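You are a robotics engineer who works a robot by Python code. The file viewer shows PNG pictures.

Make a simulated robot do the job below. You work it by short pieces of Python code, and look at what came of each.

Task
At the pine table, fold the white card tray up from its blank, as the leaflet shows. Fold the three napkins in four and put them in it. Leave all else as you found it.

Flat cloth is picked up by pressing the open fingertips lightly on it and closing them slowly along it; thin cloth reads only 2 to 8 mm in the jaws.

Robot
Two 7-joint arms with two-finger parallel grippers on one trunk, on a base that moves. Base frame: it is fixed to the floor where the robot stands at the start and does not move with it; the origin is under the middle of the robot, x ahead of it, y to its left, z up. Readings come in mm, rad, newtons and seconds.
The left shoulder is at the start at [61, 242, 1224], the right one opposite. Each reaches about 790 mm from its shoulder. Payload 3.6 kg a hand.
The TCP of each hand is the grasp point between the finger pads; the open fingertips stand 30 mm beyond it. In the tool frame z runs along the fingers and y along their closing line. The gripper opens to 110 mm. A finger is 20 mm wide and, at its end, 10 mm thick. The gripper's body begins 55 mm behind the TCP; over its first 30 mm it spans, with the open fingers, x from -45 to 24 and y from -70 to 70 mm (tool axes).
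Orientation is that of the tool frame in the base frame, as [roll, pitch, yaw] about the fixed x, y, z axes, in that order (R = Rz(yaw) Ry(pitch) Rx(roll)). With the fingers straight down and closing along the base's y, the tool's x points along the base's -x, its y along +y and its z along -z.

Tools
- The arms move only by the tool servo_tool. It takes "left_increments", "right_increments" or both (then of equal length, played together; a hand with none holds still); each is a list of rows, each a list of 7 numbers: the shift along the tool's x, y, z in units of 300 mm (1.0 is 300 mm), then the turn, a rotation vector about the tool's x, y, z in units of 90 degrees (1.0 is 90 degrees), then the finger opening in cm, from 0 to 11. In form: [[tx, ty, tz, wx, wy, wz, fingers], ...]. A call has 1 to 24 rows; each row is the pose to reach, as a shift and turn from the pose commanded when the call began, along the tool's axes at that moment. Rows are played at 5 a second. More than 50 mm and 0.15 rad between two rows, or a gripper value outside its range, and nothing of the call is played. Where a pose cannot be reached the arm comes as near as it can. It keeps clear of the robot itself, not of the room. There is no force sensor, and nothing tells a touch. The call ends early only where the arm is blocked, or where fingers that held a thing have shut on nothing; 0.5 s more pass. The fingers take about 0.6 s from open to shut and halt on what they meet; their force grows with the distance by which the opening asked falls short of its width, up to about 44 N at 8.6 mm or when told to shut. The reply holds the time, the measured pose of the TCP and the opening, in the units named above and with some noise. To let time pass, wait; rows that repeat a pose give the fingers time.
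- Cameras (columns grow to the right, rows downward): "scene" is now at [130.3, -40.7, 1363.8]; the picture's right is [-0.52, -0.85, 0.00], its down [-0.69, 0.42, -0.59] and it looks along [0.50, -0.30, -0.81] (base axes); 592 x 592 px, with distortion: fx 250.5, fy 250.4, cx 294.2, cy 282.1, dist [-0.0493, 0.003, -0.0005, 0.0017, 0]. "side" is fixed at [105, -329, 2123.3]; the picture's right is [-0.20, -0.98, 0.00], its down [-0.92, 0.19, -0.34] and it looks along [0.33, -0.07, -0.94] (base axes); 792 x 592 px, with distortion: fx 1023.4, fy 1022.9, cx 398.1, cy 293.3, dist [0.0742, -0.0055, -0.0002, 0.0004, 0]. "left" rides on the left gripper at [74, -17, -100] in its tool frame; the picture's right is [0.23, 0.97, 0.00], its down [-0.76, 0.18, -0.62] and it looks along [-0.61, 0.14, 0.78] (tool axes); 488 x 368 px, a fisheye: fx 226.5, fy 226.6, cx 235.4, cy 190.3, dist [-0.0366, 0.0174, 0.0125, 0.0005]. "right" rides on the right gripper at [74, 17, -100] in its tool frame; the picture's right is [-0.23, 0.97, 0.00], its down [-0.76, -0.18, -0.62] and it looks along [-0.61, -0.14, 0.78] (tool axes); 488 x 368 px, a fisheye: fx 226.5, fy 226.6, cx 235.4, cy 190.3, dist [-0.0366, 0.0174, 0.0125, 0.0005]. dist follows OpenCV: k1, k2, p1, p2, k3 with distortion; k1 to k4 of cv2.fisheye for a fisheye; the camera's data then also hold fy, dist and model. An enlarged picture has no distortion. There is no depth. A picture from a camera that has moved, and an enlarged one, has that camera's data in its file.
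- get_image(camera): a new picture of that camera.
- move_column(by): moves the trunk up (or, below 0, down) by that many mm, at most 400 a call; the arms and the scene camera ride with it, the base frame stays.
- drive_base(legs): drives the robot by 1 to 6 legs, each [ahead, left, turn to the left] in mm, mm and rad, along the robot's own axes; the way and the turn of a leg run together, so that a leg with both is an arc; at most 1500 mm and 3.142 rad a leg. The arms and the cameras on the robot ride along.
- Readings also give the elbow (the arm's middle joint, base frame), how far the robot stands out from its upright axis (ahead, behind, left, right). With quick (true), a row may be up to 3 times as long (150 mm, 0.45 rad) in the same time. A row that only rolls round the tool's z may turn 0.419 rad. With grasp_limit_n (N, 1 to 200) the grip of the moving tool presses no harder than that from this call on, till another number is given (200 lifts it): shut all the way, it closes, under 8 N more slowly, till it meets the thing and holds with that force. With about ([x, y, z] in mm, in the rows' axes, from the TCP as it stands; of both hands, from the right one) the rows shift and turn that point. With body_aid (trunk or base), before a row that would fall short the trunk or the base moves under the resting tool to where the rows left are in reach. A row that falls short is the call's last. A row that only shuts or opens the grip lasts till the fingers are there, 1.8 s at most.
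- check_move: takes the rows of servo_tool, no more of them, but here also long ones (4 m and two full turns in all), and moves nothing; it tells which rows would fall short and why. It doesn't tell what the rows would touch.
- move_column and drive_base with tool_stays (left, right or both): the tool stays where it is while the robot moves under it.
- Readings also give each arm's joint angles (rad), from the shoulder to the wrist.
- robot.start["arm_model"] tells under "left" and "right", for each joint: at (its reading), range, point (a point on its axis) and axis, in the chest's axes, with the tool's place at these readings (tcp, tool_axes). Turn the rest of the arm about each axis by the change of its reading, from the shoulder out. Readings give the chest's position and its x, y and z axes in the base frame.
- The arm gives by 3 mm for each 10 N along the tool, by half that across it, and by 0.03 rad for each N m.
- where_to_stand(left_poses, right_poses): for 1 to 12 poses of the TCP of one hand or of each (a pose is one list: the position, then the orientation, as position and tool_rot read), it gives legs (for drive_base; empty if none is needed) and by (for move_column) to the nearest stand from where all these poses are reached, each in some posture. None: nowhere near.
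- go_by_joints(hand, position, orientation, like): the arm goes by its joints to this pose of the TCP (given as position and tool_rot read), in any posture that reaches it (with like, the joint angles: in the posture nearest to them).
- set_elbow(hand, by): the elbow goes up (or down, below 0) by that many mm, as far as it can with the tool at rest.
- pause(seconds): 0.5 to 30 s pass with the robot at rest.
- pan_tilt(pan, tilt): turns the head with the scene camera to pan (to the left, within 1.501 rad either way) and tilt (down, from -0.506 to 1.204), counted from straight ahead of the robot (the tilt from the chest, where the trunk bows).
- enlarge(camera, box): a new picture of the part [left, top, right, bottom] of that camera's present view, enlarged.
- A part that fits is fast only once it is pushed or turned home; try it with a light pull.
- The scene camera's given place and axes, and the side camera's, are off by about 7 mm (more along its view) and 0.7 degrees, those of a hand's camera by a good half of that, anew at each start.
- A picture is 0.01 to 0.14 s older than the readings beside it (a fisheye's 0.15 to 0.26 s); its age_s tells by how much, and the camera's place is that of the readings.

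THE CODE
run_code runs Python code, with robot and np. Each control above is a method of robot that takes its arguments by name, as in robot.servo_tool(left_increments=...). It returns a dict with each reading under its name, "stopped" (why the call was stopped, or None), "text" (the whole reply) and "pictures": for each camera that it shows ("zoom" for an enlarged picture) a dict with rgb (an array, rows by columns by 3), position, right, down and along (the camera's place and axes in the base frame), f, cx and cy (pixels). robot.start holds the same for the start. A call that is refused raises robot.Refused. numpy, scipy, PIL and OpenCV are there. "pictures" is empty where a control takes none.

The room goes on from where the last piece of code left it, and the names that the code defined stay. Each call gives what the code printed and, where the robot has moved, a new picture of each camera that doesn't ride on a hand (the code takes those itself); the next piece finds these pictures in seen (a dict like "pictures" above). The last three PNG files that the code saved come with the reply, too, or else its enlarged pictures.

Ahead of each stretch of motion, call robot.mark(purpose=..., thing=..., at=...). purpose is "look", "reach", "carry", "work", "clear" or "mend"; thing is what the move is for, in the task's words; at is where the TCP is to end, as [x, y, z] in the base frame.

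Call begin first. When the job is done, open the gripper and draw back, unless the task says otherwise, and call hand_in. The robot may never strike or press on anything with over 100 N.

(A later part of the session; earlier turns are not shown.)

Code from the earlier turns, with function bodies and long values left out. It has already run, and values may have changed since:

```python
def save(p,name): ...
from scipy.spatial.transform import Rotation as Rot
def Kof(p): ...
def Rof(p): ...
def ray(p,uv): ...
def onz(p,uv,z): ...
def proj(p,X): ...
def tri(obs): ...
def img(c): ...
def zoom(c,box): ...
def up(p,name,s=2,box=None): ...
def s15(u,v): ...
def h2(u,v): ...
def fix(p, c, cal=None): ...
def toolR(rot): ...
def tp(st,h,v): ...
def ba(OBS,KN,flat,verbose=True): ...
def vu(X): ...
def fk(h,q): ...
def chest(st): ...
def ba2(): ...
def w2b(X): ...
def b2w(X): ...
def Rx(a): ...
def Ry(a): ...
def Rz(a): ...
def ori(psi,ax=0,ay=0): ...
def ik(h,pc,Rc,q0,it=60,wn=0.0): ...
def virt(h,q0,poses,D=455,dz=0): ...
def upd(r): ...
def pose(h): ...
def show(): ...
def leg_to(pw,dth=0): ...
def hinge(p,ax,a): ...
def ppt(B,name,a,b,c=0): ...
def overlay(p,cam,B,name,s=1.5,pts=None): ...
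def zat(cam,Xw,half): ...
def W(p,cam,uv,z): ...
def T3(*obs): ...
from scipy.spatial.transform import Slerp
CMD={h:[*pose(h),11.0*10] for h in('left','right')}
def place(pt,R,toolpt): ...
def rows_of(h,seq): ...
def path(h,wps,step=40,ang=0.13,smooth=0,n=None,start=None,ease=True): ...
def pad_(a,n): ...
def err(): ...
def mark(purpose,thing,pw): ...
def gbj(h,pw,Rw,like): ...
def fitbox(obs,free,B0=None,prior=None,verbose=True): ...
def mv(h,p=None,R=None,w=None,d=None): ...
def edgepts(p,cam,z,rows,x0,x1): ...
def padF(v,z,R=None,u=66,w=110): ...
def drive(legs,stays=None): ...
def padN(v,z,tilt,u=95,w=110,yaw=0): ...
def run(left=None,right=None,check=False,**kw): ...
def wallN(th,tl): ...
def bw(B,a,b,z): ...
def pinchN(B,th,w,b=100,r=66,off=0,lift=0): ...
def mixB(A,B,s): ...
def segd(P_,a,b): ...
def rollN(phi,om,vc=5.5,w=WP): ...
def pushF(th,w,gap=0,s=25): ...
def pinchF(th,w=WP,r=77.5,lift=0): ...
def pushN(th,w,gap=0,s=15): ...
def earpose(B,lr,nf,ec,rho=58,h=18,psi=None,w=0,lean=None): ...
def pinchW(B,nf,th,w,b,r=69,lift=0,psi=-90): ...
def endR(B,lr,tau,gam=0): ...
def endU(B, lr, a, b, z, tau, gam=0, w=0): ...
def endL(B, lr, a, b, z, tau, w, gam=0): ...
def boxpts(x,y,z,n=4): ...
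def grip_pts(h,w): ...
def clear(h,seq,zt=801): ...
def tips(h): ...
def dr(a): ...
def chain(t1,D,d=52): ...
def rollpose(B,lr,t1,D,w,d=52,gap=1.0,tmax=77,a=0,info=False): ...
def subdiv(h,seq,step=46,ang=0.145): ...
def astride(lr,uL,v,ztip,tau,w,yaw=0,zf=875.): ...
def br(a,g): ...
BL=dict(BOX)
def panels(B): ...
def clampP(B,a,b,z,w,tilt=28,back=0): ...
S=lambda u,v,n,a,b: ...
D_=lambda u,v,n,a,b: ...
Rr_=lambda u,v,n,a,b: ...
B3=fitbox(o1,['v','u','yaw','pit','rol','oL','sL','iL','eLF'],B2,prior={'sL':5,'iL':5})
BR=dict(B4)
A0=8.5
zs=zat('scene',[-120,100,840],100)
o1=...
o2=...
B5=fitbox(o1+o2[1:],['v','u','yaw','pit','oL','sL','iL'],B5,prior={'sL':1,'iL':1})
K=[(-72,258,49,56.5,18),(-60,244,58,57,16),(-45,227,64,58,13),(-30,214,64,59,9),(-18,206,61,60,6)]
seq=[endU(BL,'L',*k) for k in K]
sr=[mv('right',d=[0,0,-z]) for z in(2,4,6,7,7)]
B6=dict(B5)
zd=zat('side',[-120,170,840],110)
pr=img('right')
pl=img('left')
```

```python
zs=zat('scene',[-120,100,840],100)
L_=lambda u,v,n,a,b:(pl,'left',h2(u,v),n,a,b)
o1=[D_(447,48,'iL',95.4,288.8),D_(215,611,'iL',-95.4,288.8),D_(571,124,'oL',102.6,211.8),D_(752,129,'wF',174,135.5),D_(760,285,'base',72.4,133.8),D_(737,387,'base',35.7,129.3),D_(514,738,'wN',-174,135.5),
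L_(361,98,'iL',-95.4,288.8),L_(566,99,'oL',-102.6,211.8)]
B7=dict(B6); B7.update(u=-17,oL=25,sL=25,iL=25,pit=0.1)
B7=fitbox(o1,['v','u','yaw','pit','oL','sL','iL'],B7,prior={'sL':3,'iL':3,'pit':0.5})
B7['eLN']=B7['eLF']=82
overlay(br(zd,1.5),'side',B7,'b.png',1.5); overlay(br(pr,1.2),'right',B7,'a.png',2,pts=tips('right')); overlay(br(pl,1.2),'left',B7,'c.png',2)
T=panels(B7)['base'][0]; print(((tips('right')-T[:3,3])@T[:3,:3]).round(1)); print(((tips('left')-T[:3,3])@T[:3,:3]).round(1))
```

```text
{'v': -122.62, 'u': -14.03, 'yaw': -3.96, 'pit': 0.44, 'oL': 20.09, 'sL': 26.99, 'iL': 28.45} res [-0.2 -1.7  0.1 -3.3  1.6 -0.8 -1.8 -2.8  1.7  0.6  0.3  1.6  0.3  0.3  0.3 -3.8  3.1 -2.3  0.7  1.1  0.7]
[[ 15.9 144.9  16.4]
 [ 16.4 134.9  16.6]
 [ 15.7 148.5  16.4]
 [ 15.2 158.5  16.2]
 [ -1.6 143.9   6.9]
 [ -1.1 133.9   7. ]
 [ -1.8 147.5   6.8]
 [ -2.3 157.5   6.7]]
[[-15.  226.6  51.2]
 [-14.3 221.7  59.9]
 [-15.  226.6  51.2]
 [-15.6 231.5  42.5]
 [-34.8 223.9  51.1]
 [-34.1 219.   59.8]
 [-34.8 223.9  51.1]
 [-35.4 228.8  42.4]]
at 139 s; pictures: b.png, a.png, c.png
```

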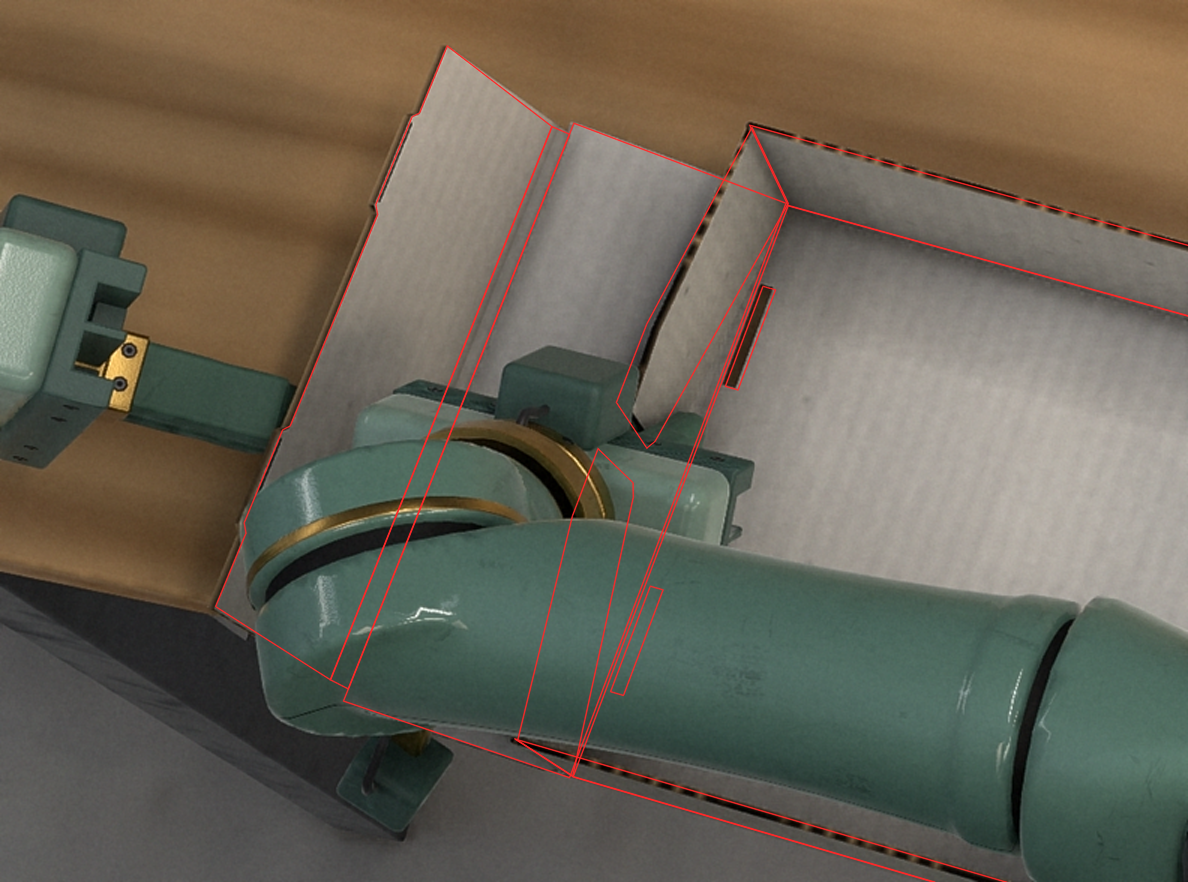

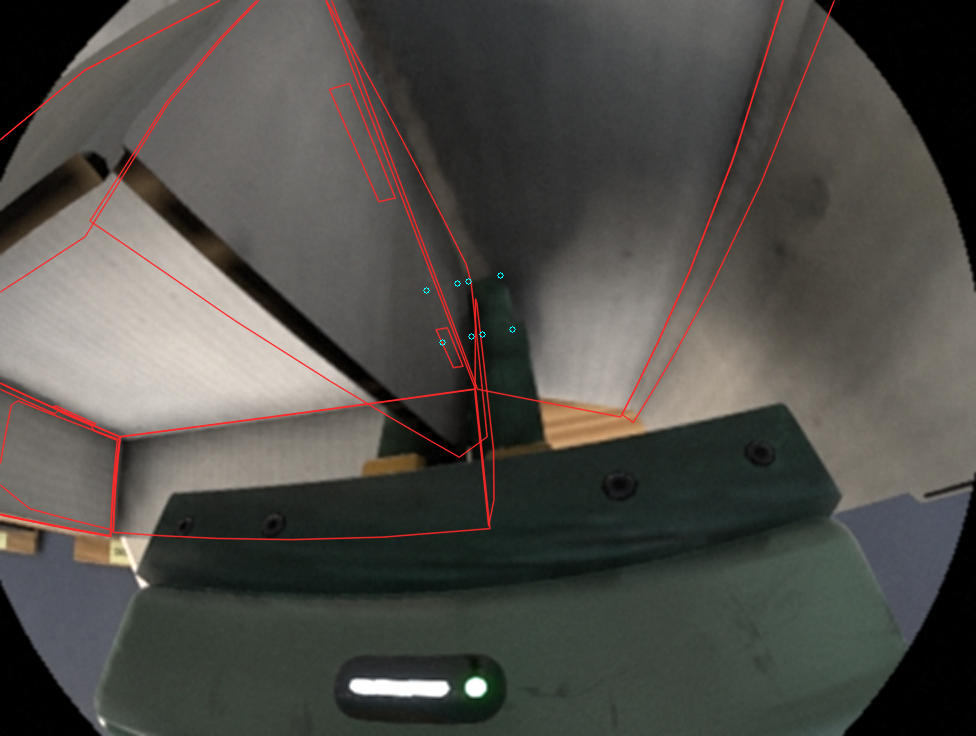

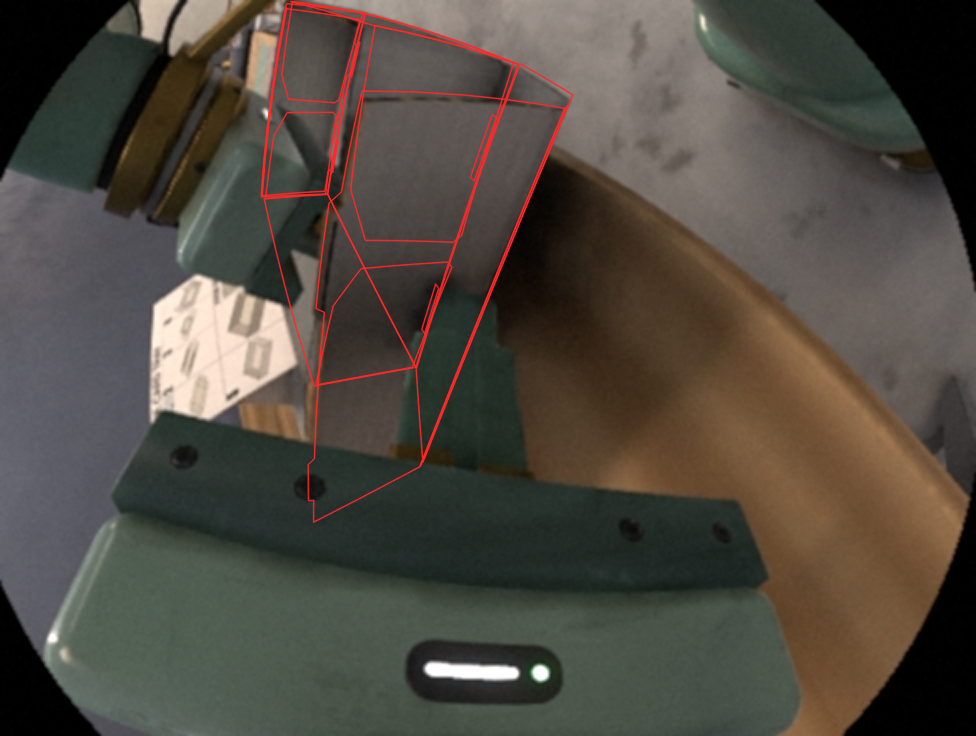

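```python
BL.update(v=-118.5,u=-1.5,yaw=-2.5,z=801.5)
K=[(-12,216,53,58,5),(-10,217,44,57,4),(-8,211,37,56,3),(-6,205,38,56,2),(-5,202,43,56.5,2),(-4,199,47,57,2)]
seq=[endU(BL,'L',*k) for k in K]; clear('left',seq)
run(left=seq,quiet=True); err()
B8=dict(B7); B8.update(pit=0,oL=37,sL=14,iL=14,u=-1.5,v=-118.5,yaw=-2.5,eLN=87,eLF=87)
zd=zat('side',[-120,170,840],110); overlay(br(zd,1.5),'side',B8,'b.png',1.5,pts=tips('left'))
pr=img('right'); overlay(br(pr,1.2),'right',B8,'a.png',2)
pl=img('left'); overlay(br(pl,1.2),'left',B8,'c.png',2)
```

```text
clearance to table (fingers, body): [(36, 34), (27, 27), (20, 22), (21, 23), (26, 27), (30, 30)]
left [-113.5  230.1  857.1] err [0.  2.  0.6] [ 0.47 -0.12 -0.54] w 0.0 q [ 0.59  0.92 -0.84  1.51  2.4  -1.29  0.36]
right [-120.   131.4  841.6] err [ 1.4 -3.1  0.1] [-0.19 -0.3  -0.37] w 4.0 q [ 1.08 -0.19 -1.64  1.32  1.06 -1.82  2.2 ]
at 140 s; pictures: scene, side, b.png, a.png, c.png
```

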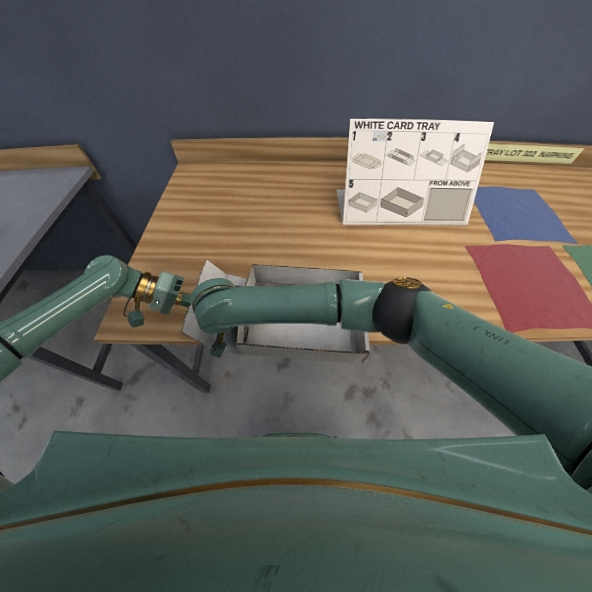

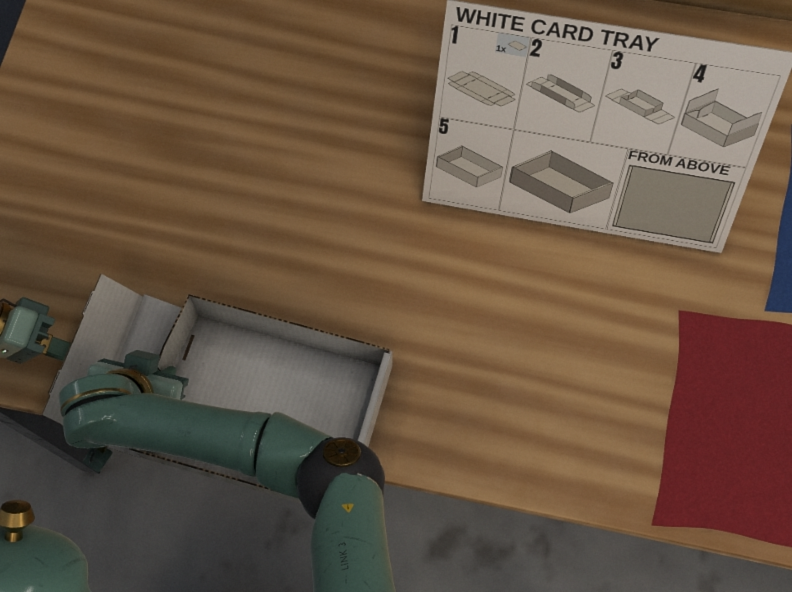

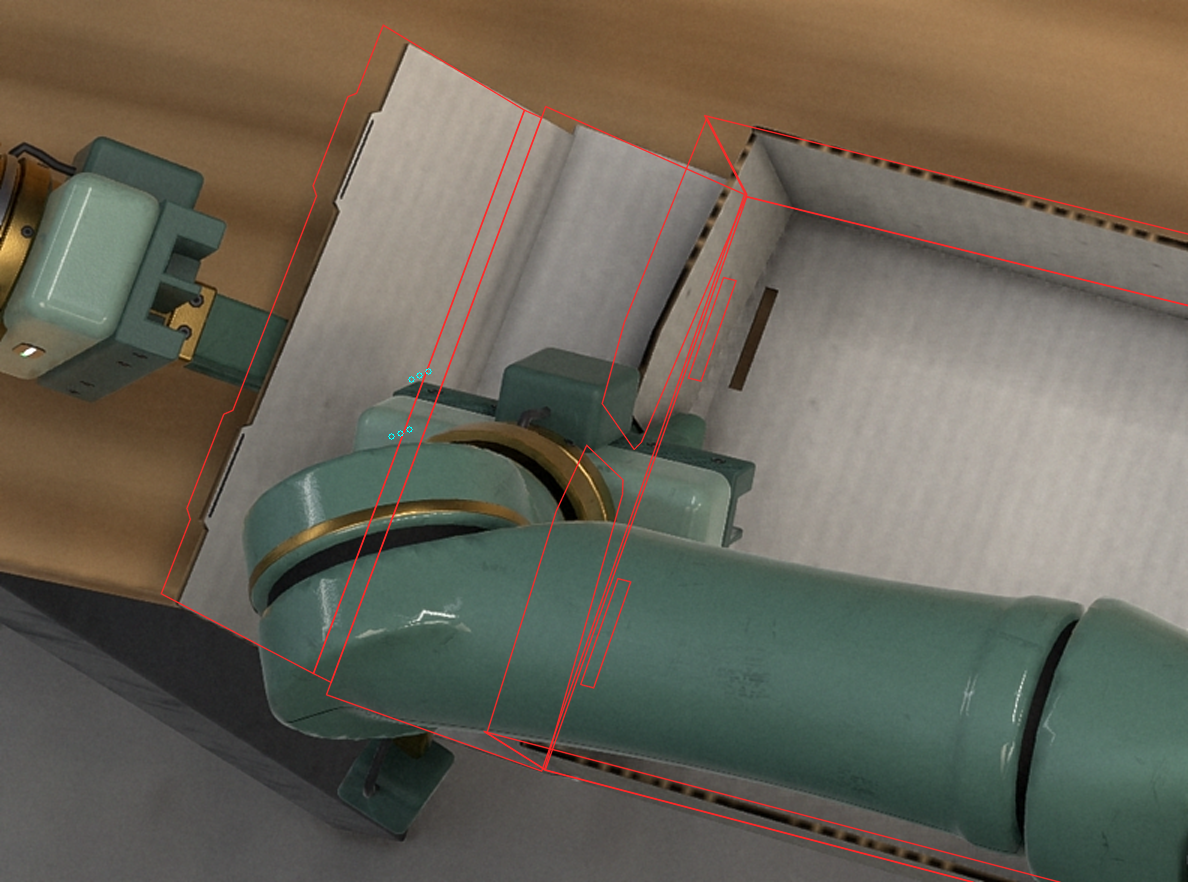

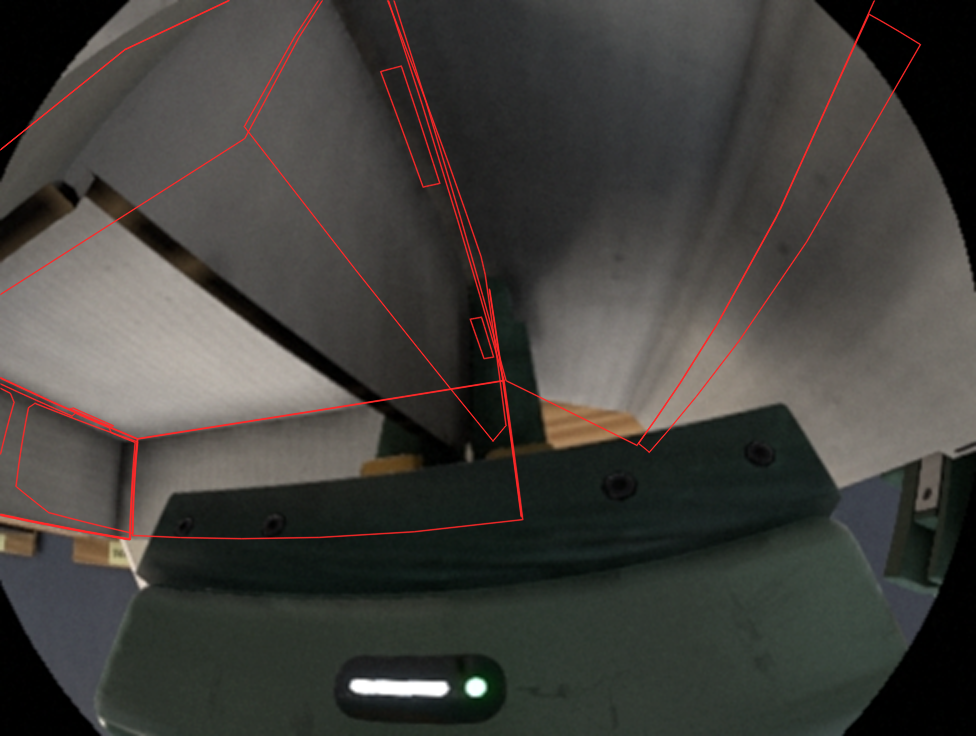

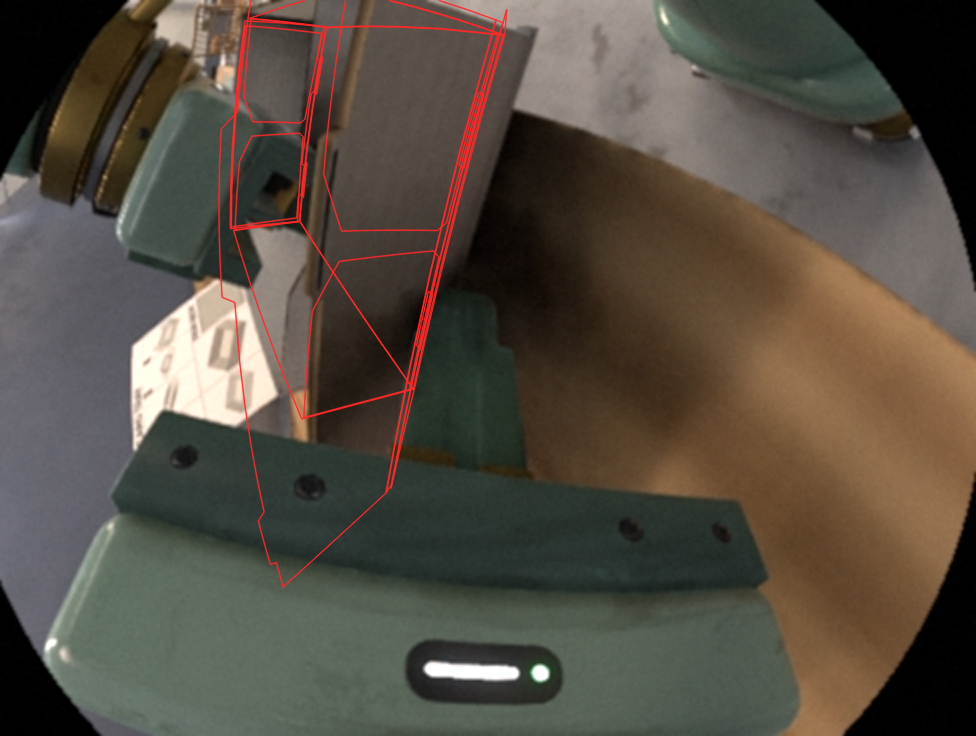

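```python
BR.update(v=-125.0,u=-14.0,yaw=-3.5)
l1=[endU(BL,'L',-4,206,46,57,2),endU(BL,'L',-4,211,45,57,2)]
c=CMD['right']; t=clampP(BR,4,148,40,17,tilt=15)
Rm=Slerp([0,1],Rot.from_matrix([c[1],t[1]]))(0.5).as_matrix(); tip0=c[0]+c[1]@[0,0,30]; tip1=t[0]+t[1]@[0,0,30]; print(tip0,tip1)
r1=[mv('right'),mv('right',w=8),(c[0]+[0,1,6],c[1],16),(place(0.4*tip0+0.6*tip1,Rm,[0,0,30]),Rm,17),t]
mark('mend','the two left ears: pinch them higher',t[0])
run(left=l1,right=r1,quiet=True); err()
B8=dict(B7); B8.update(pit=1.5,oL=15,sL=12,iL=12,u=-15,eLN=79,eLF=79)
zd=zat('side',[-120,150,840],110); overlay(br(zd,1.5),'side',B8,'b.png',1.5,pts=tips('right'))
pr=img('right'); overlay(br(pr,1.2),'right',B8,'a.png',2)
zs=zat('scene',[-120,100,840],90); overlay(br(zs,1.2),'scene',B8,'c.png',1.5)
```

```text
[-107.382  134.404  815.   ] [-111.972  133.48   841.   ]
left [-112.2  239.1  855.2] err [ 0.8 -1.   0.7] [ 0.07 -0.23 -0.25] w 0.0 q [ 0.58  0.92 -0.83  1.48  2.43 -1.31  0.33]
right [-119.6  133.3  871. ] err [ 0.2 -0.7  1. ] [0.1  0.27 0.08] w 16.8 q [ 1.13 -0.21 -1.5   1.27  1.35 -1.9   2.13]
at 142 s; pictures: scene, side, b.png, a.png, c.png
```

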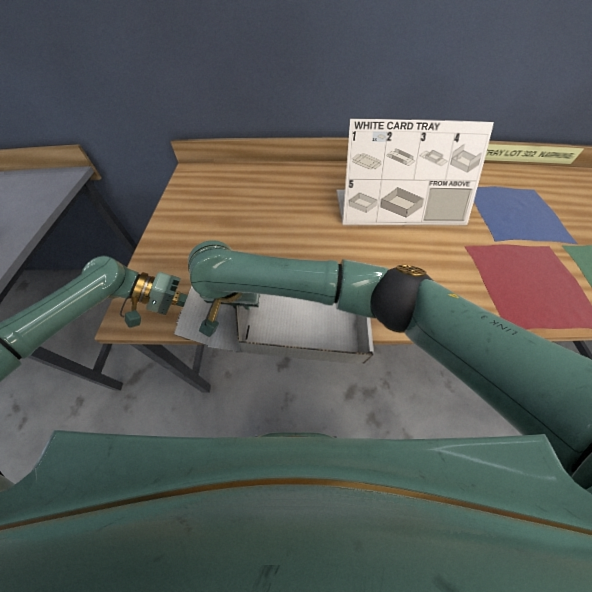

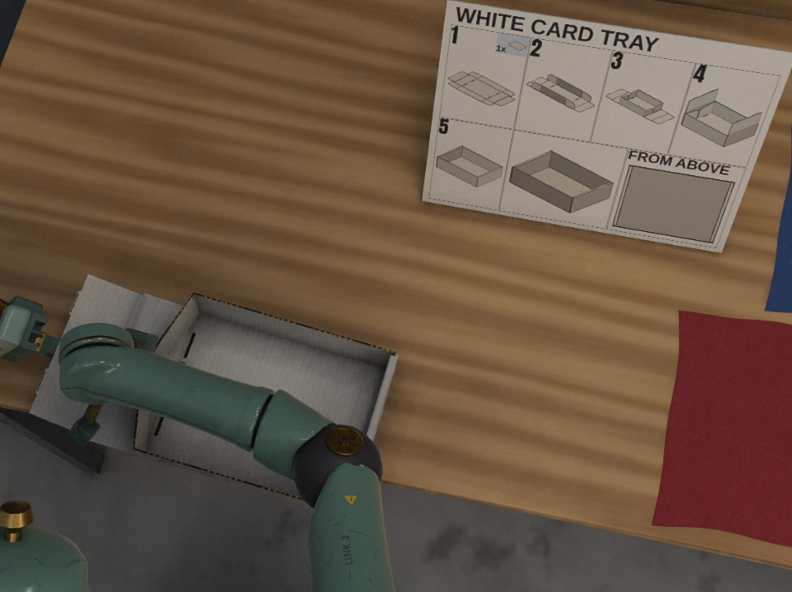

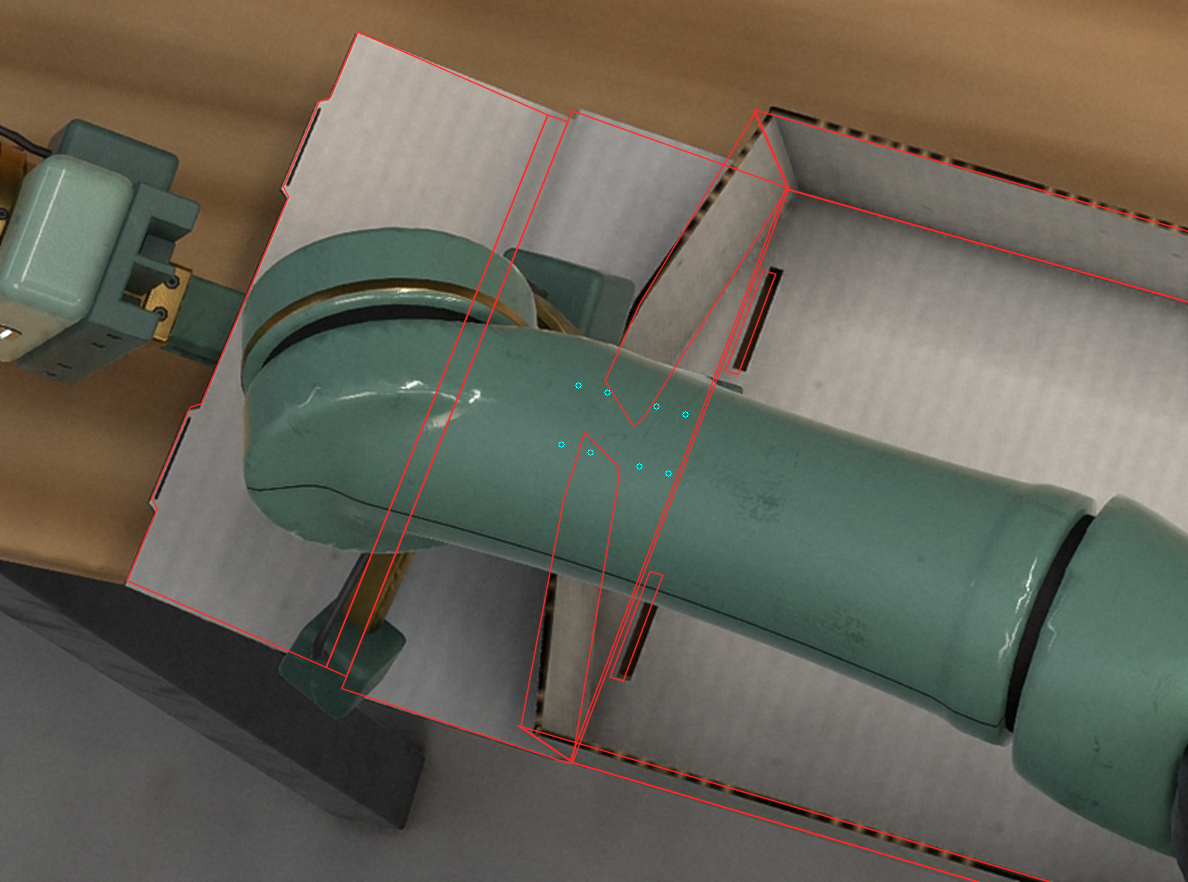

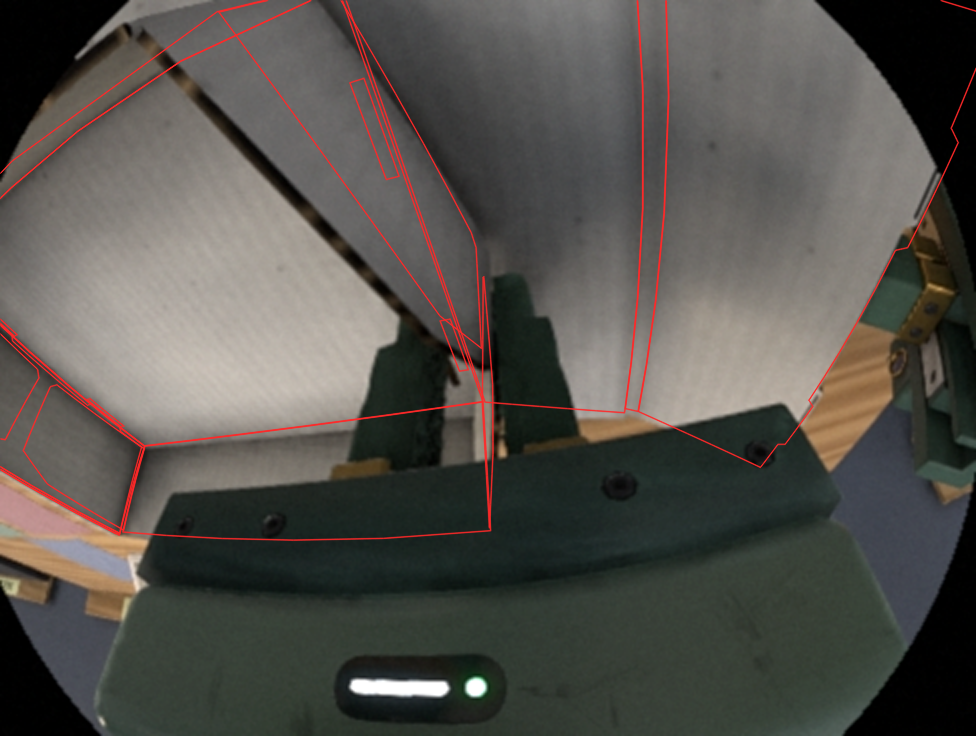

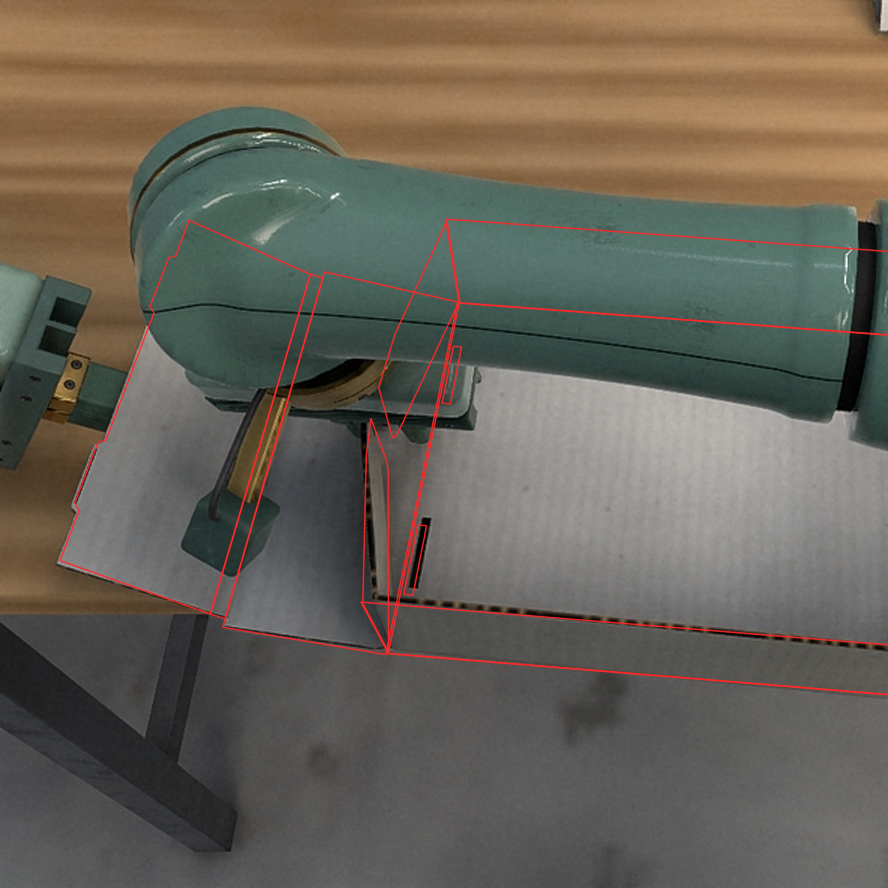

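```python
o1=[D_(358,33,'iL',95.4,288.8),D_(127,582,'iL',-95.4,288.8),D_(579,110,'oL',102.6,211.8),D_(774,112,'wF',174,135.5),D_(772,268,'base',72.4,133.8),D_(747,371,'base',35.7,129.3),D_(540,729,'wN',-174,135.5),D_(633,681,'base',-72.4,129.3),
S(58,562,'iL',-95.4,288.8),S(224,626,'oL',-102.6,211.8),S(377,595,'wN',-174,135.5),S(424,518,'base',-35.7,133.8),S(418,588,'base',-72.4,129.3),D_(643,300,'eLF',167.4,207.3),D_(558,574,'eLN',-169,185)]
B9=fitbox(o1,['v','u','yaw','pit','oL','sL','iL','eLF','eLN'],B8,prior={'sL':3,'iL':3})
T=panels(B9)['base'][0]; print(((tips('right')-T[:3,3])@T[:3,:3]).round(1)); print(((tips('left')-T[:3,3])@T[:3,:3]).round(1)[[1,5]])
print(ppt(B9,'eLN',-156,232).round(1),ppt(B9,'eLF',156,232).round(1),ppt(B9,'base',0,135).round(1))
overlay(br(pr,1.2),'right',B9,'a.png',2,pts=tips('right'))
ze=zat('scene',[-112,133,845],22); overlay(br(ze,1.6),'scene',B9,'c.png',1.2,pts=tips('right'))
```

```text
{'v': -124.95, 'u': -20.79, 'yaw': -4.03, 'pit': 4.25, 'oL': 8.47, 'sL': 11.73, 'iL': 11.75, 'eLF': 75.35, 'eLN': 75.69} res [ 0.1  0.2 -0.9  1.3  0.2  0.4 -0.6 -2.4  0.   0.  -0.1  1.5 -2.9  1.3 -1.5  1.1  0.6 -0.9  2.3 -0.8  0.3  0.5  1.1 -0.3  2.1  0.6  1.2 -1.9  0.1 -1.7 -0.1
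 -0.1]
[[ 11.8 148.5  22.5]
 [ 11.9 138.5  23.2]
 [ 11.6 165.2  21.3]
 [ 11.5 175.2  20.5]
 [ -7.5 147.9  17.3]
 [ -7.4 137.9  18. ]
 [ -7.7 164.7  16.1]
 [ -7.8 174.6  15.4]]
[[  6.1 232.8  18.9]
 [-13.9 231.6  18.8]]
[-124.1  133.2  880.6] [-103.7  132.4  880. ] [-115.5  113.   821.2]
at 142 s; pictures: a.png, c.png
```

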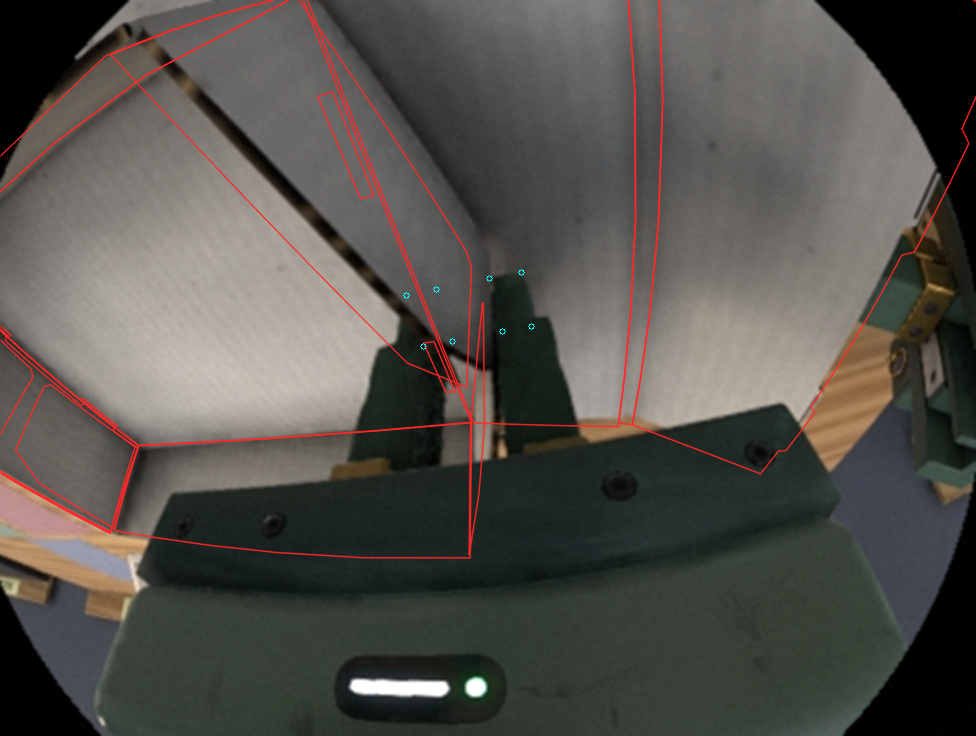

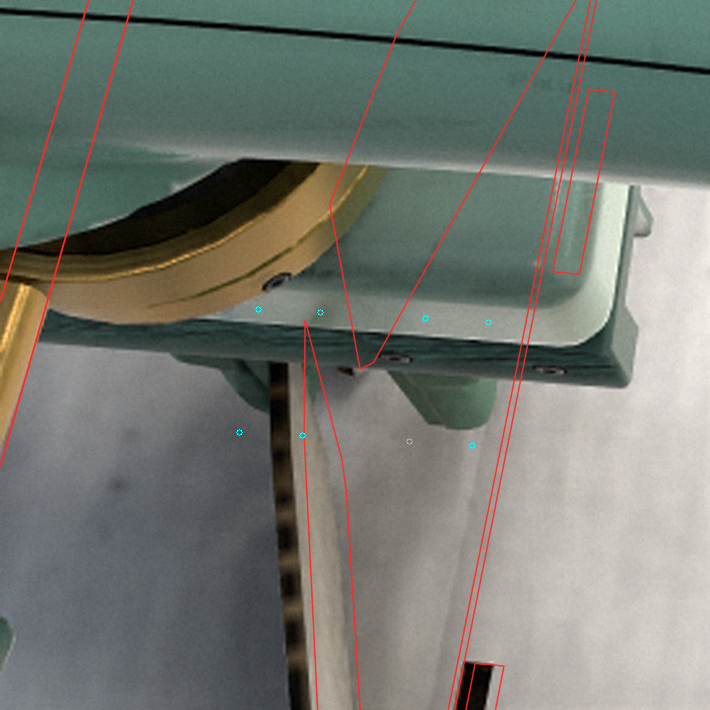

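```python
c=CMD['right']; Rc=Rz(-0.5)@c[1]; p0=c[0].copy(); eu=Rz(-4)@np.array([0,1.,0]); ez=np.array([0,0,1.])
P=lambda di,dz,w:(p0-di*eu+dz*ez+[-0.5,0,0],Rc,w)
mark('work','the two left ears: hold them in square',P(19,-9,0)[0])
run(right=[P(1,7,16),P(5,11,12),P(12,11,8.5),P(18,11,5),P(18,11,0)],quiet=True,grasp_limit_n=20); err()
run(right=[P(17.5,4,0),P(17,-3,0),P(17,-8,0),P(17,-10,0)],quiet=True); err()
B10=dict(B9); B10.update(pit=0,oL=22,sL=13,iL=13,u=-19,eLN=88,eLF=88)
zd=zat('side',[-120,130,840],110); overlay(br(zd,1.5),'side',B10,'b.png',1.5,pts=tips('right'))
pr=img('right'); overlay(br(pr,1.2),'right',B10,'a.png',2)
zs=zat('scene',[-120,100,840],90); overlay(br(zs,1.2),'scene',B10,'c.png',1.5)
```

```text
left [-112.2  239.3  855.2] err [ 0.9 -0.8  0.7] [ 0.07 -0.23 -0.25] w 0.0 q [ 0.58  0.93 -0.83  1.48  2.43 -1.31  0.33]
right [-121.5  115.8  881.3] err [ 0.  -0.2  0.3] [0.37 0.08 0.25] w 2.0 q [ 1.14 -0.14 -1.49  1.38  1.39 -1.96  2.19]
left [-112.7  238.9  855.2] err [ 0.3 -1.2  0.7] [ 0.18 -0.17 -0.25] w 0.0 q [ 0.58  0.92 -0.83  1.48  2.43 -1.31  0.33]
right [-122.2  117.1  863.7] err [-0.8  0.1  3.7] [-0.53 -0.78  0.31] w 2.0 q [ 1.11 -0.16 -1.52  1.33  1.33 -1.92  2.16]
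at 145 s; pictures: scene, side, b.png, a.png, c.png
```

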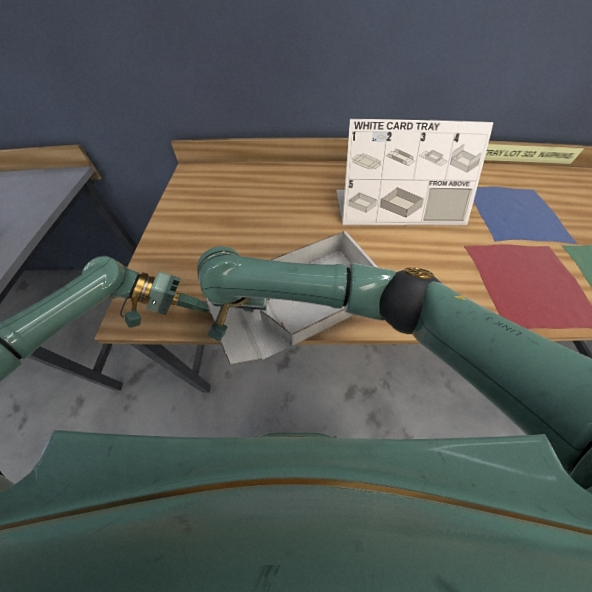

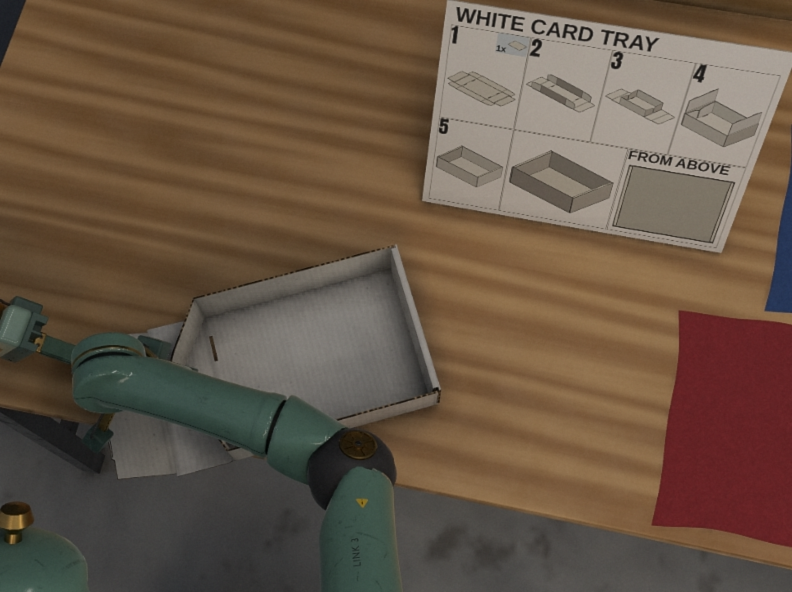

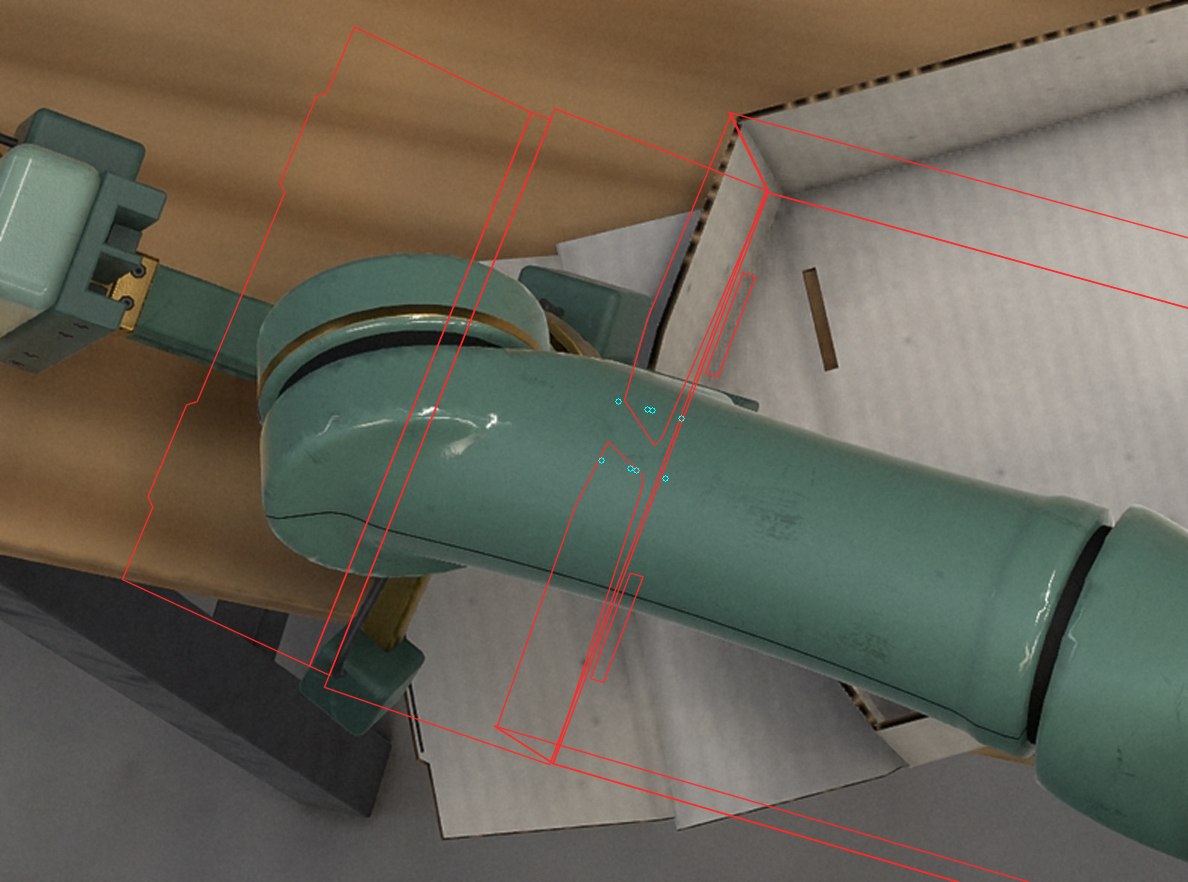

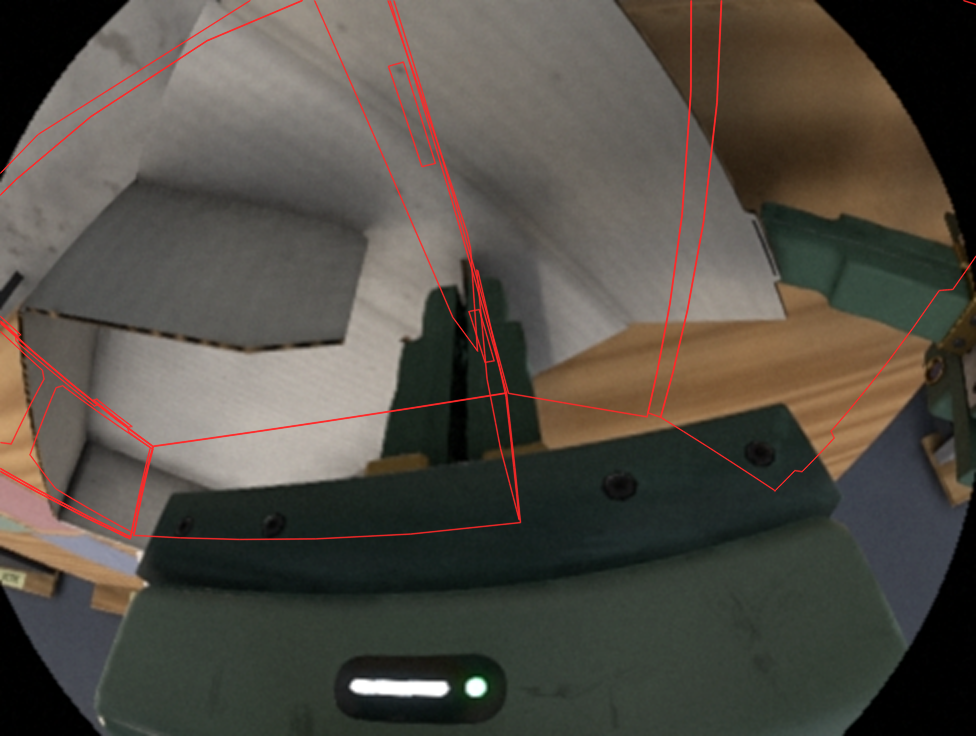

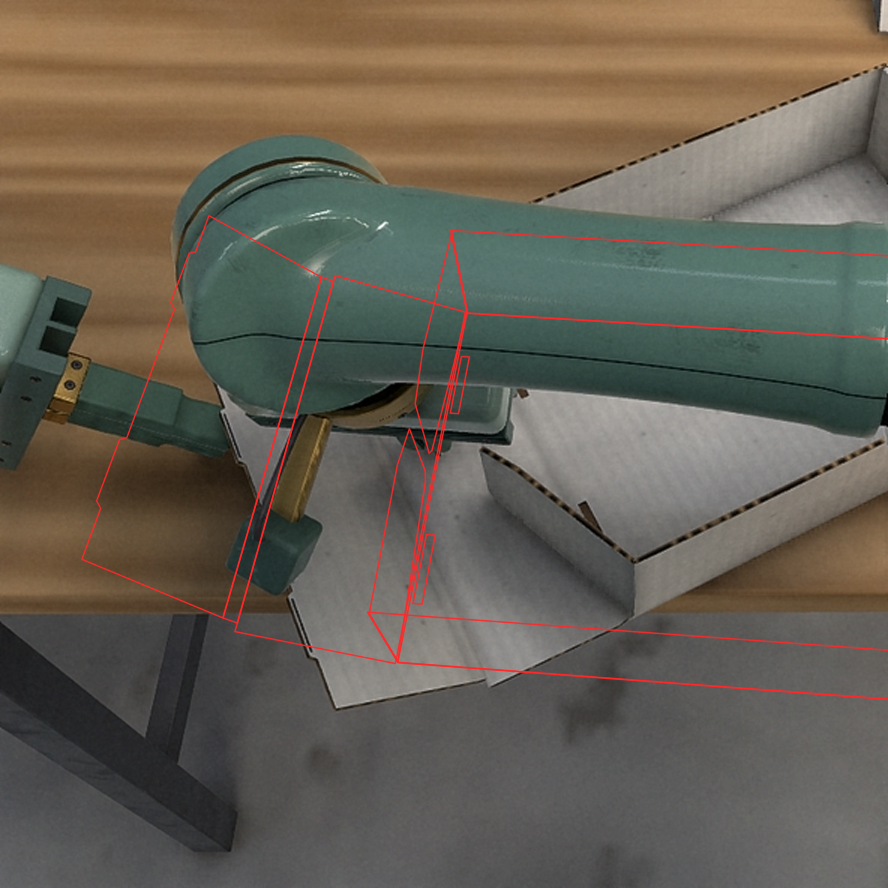

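```python
o1=[D_(557,243,'oL',102.6,211.8),D_(739,124,'wF',174,135.5),D_(804,270,'base',72.4,133.8),D_(838,368,'base',35.7,129.3),D_(443,836,'iL',-95.4,288.8),D_(678,829,'oL',-102.6,211.8),D_(879,723,'wN',-174,135.5),
S(335,707,'iL',-95.4,288.8),S(491,685,'oL',-102.6,211.8),S(637,558,'wN',-174,135.5),S(485,449,'eLN',-156,232),S(868,155,'base',102,-129),D_(664,322,'eLF',167.4,207.3),Rr_(786,319,'iL',95.4,288.8)]
B11=dict(B10); B11.update(v=-50,u=-40,yaw=29,oL=5,eLN=68,eLF=57)
B11=fitbox(o1,['v','u','yaw','oL','sL','iL','eLF','eLN'],B11,prior={'sL':3,'iL':3})
T=panels(B11)['base'][0]; print(((tips('right')-T[:3,3])@T[:3,:3]).round(1)[[0,1,6,7]]); print(((tips('left')-T[:3,3])@T[:3,:3]).round(1)[[1,3,5,7]])
for n,a,b in[('iL',0,288.8),('iL',95,288.8),('iL',-95,288.8),('base',-102,135),('base',0,92),('base',102,-137)]: print(n,a,b,ppt(B11,n,a,b).round(1))
overlay(br(zs,1.2),'scene',B11,'c.png',1.5); overlay(br(zd,1.5),'side',B11,'b.png',1.5)
pl=img('left'); overlay(br(pl,1.2),'left',B11,'a.png',2)
```

```text
{'v': -40.2, 'u': -63.25, 'yaw': 27.79, 'oL': 4.05, 'sL': 13.95, 'iL': 14.47, 'eLF': 57.97, 'eLN': 67.62} res [ 0.8  1.4 -0.6 -7.2  0.5  0.9  1.7 -0.1 -2.3  2.3  0.2 -0.8 -1.7  2.9  0.   2.6  1.3 -0.   1.1  1.5 -0.4 -0.4 -3.8 -1.8  0.  -0.1 -3.4  3.9  0.3  0.5]
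[[ 25.9 187.4  36.7]
 [ 20.6 178.9  36.8]
 [ 10.5 199.1  31.2]
 [ 15.7 207.7  31.1]]
[[ 70.7 269.5  46.6]
 [ 76.  279.1  29.9]
 [ 53.1 279.   46.4]
 [ 58.5 288.6  29.7]]
iL 0 288.8 [-169.2  182.2  846.1]
iL 95 288.8 [-85.2 226.5 845.5]
iL -95 288.8 [-253.3  137.9  846.6]
base -102 135 [-193.4    8.6  801.6]
base 0 92 [-83.1  18.1 801. ]
base 102 -137 [ 113.9 -136.9  800.4]
at 145 s; pictures: c.png, b.png, a.png
```

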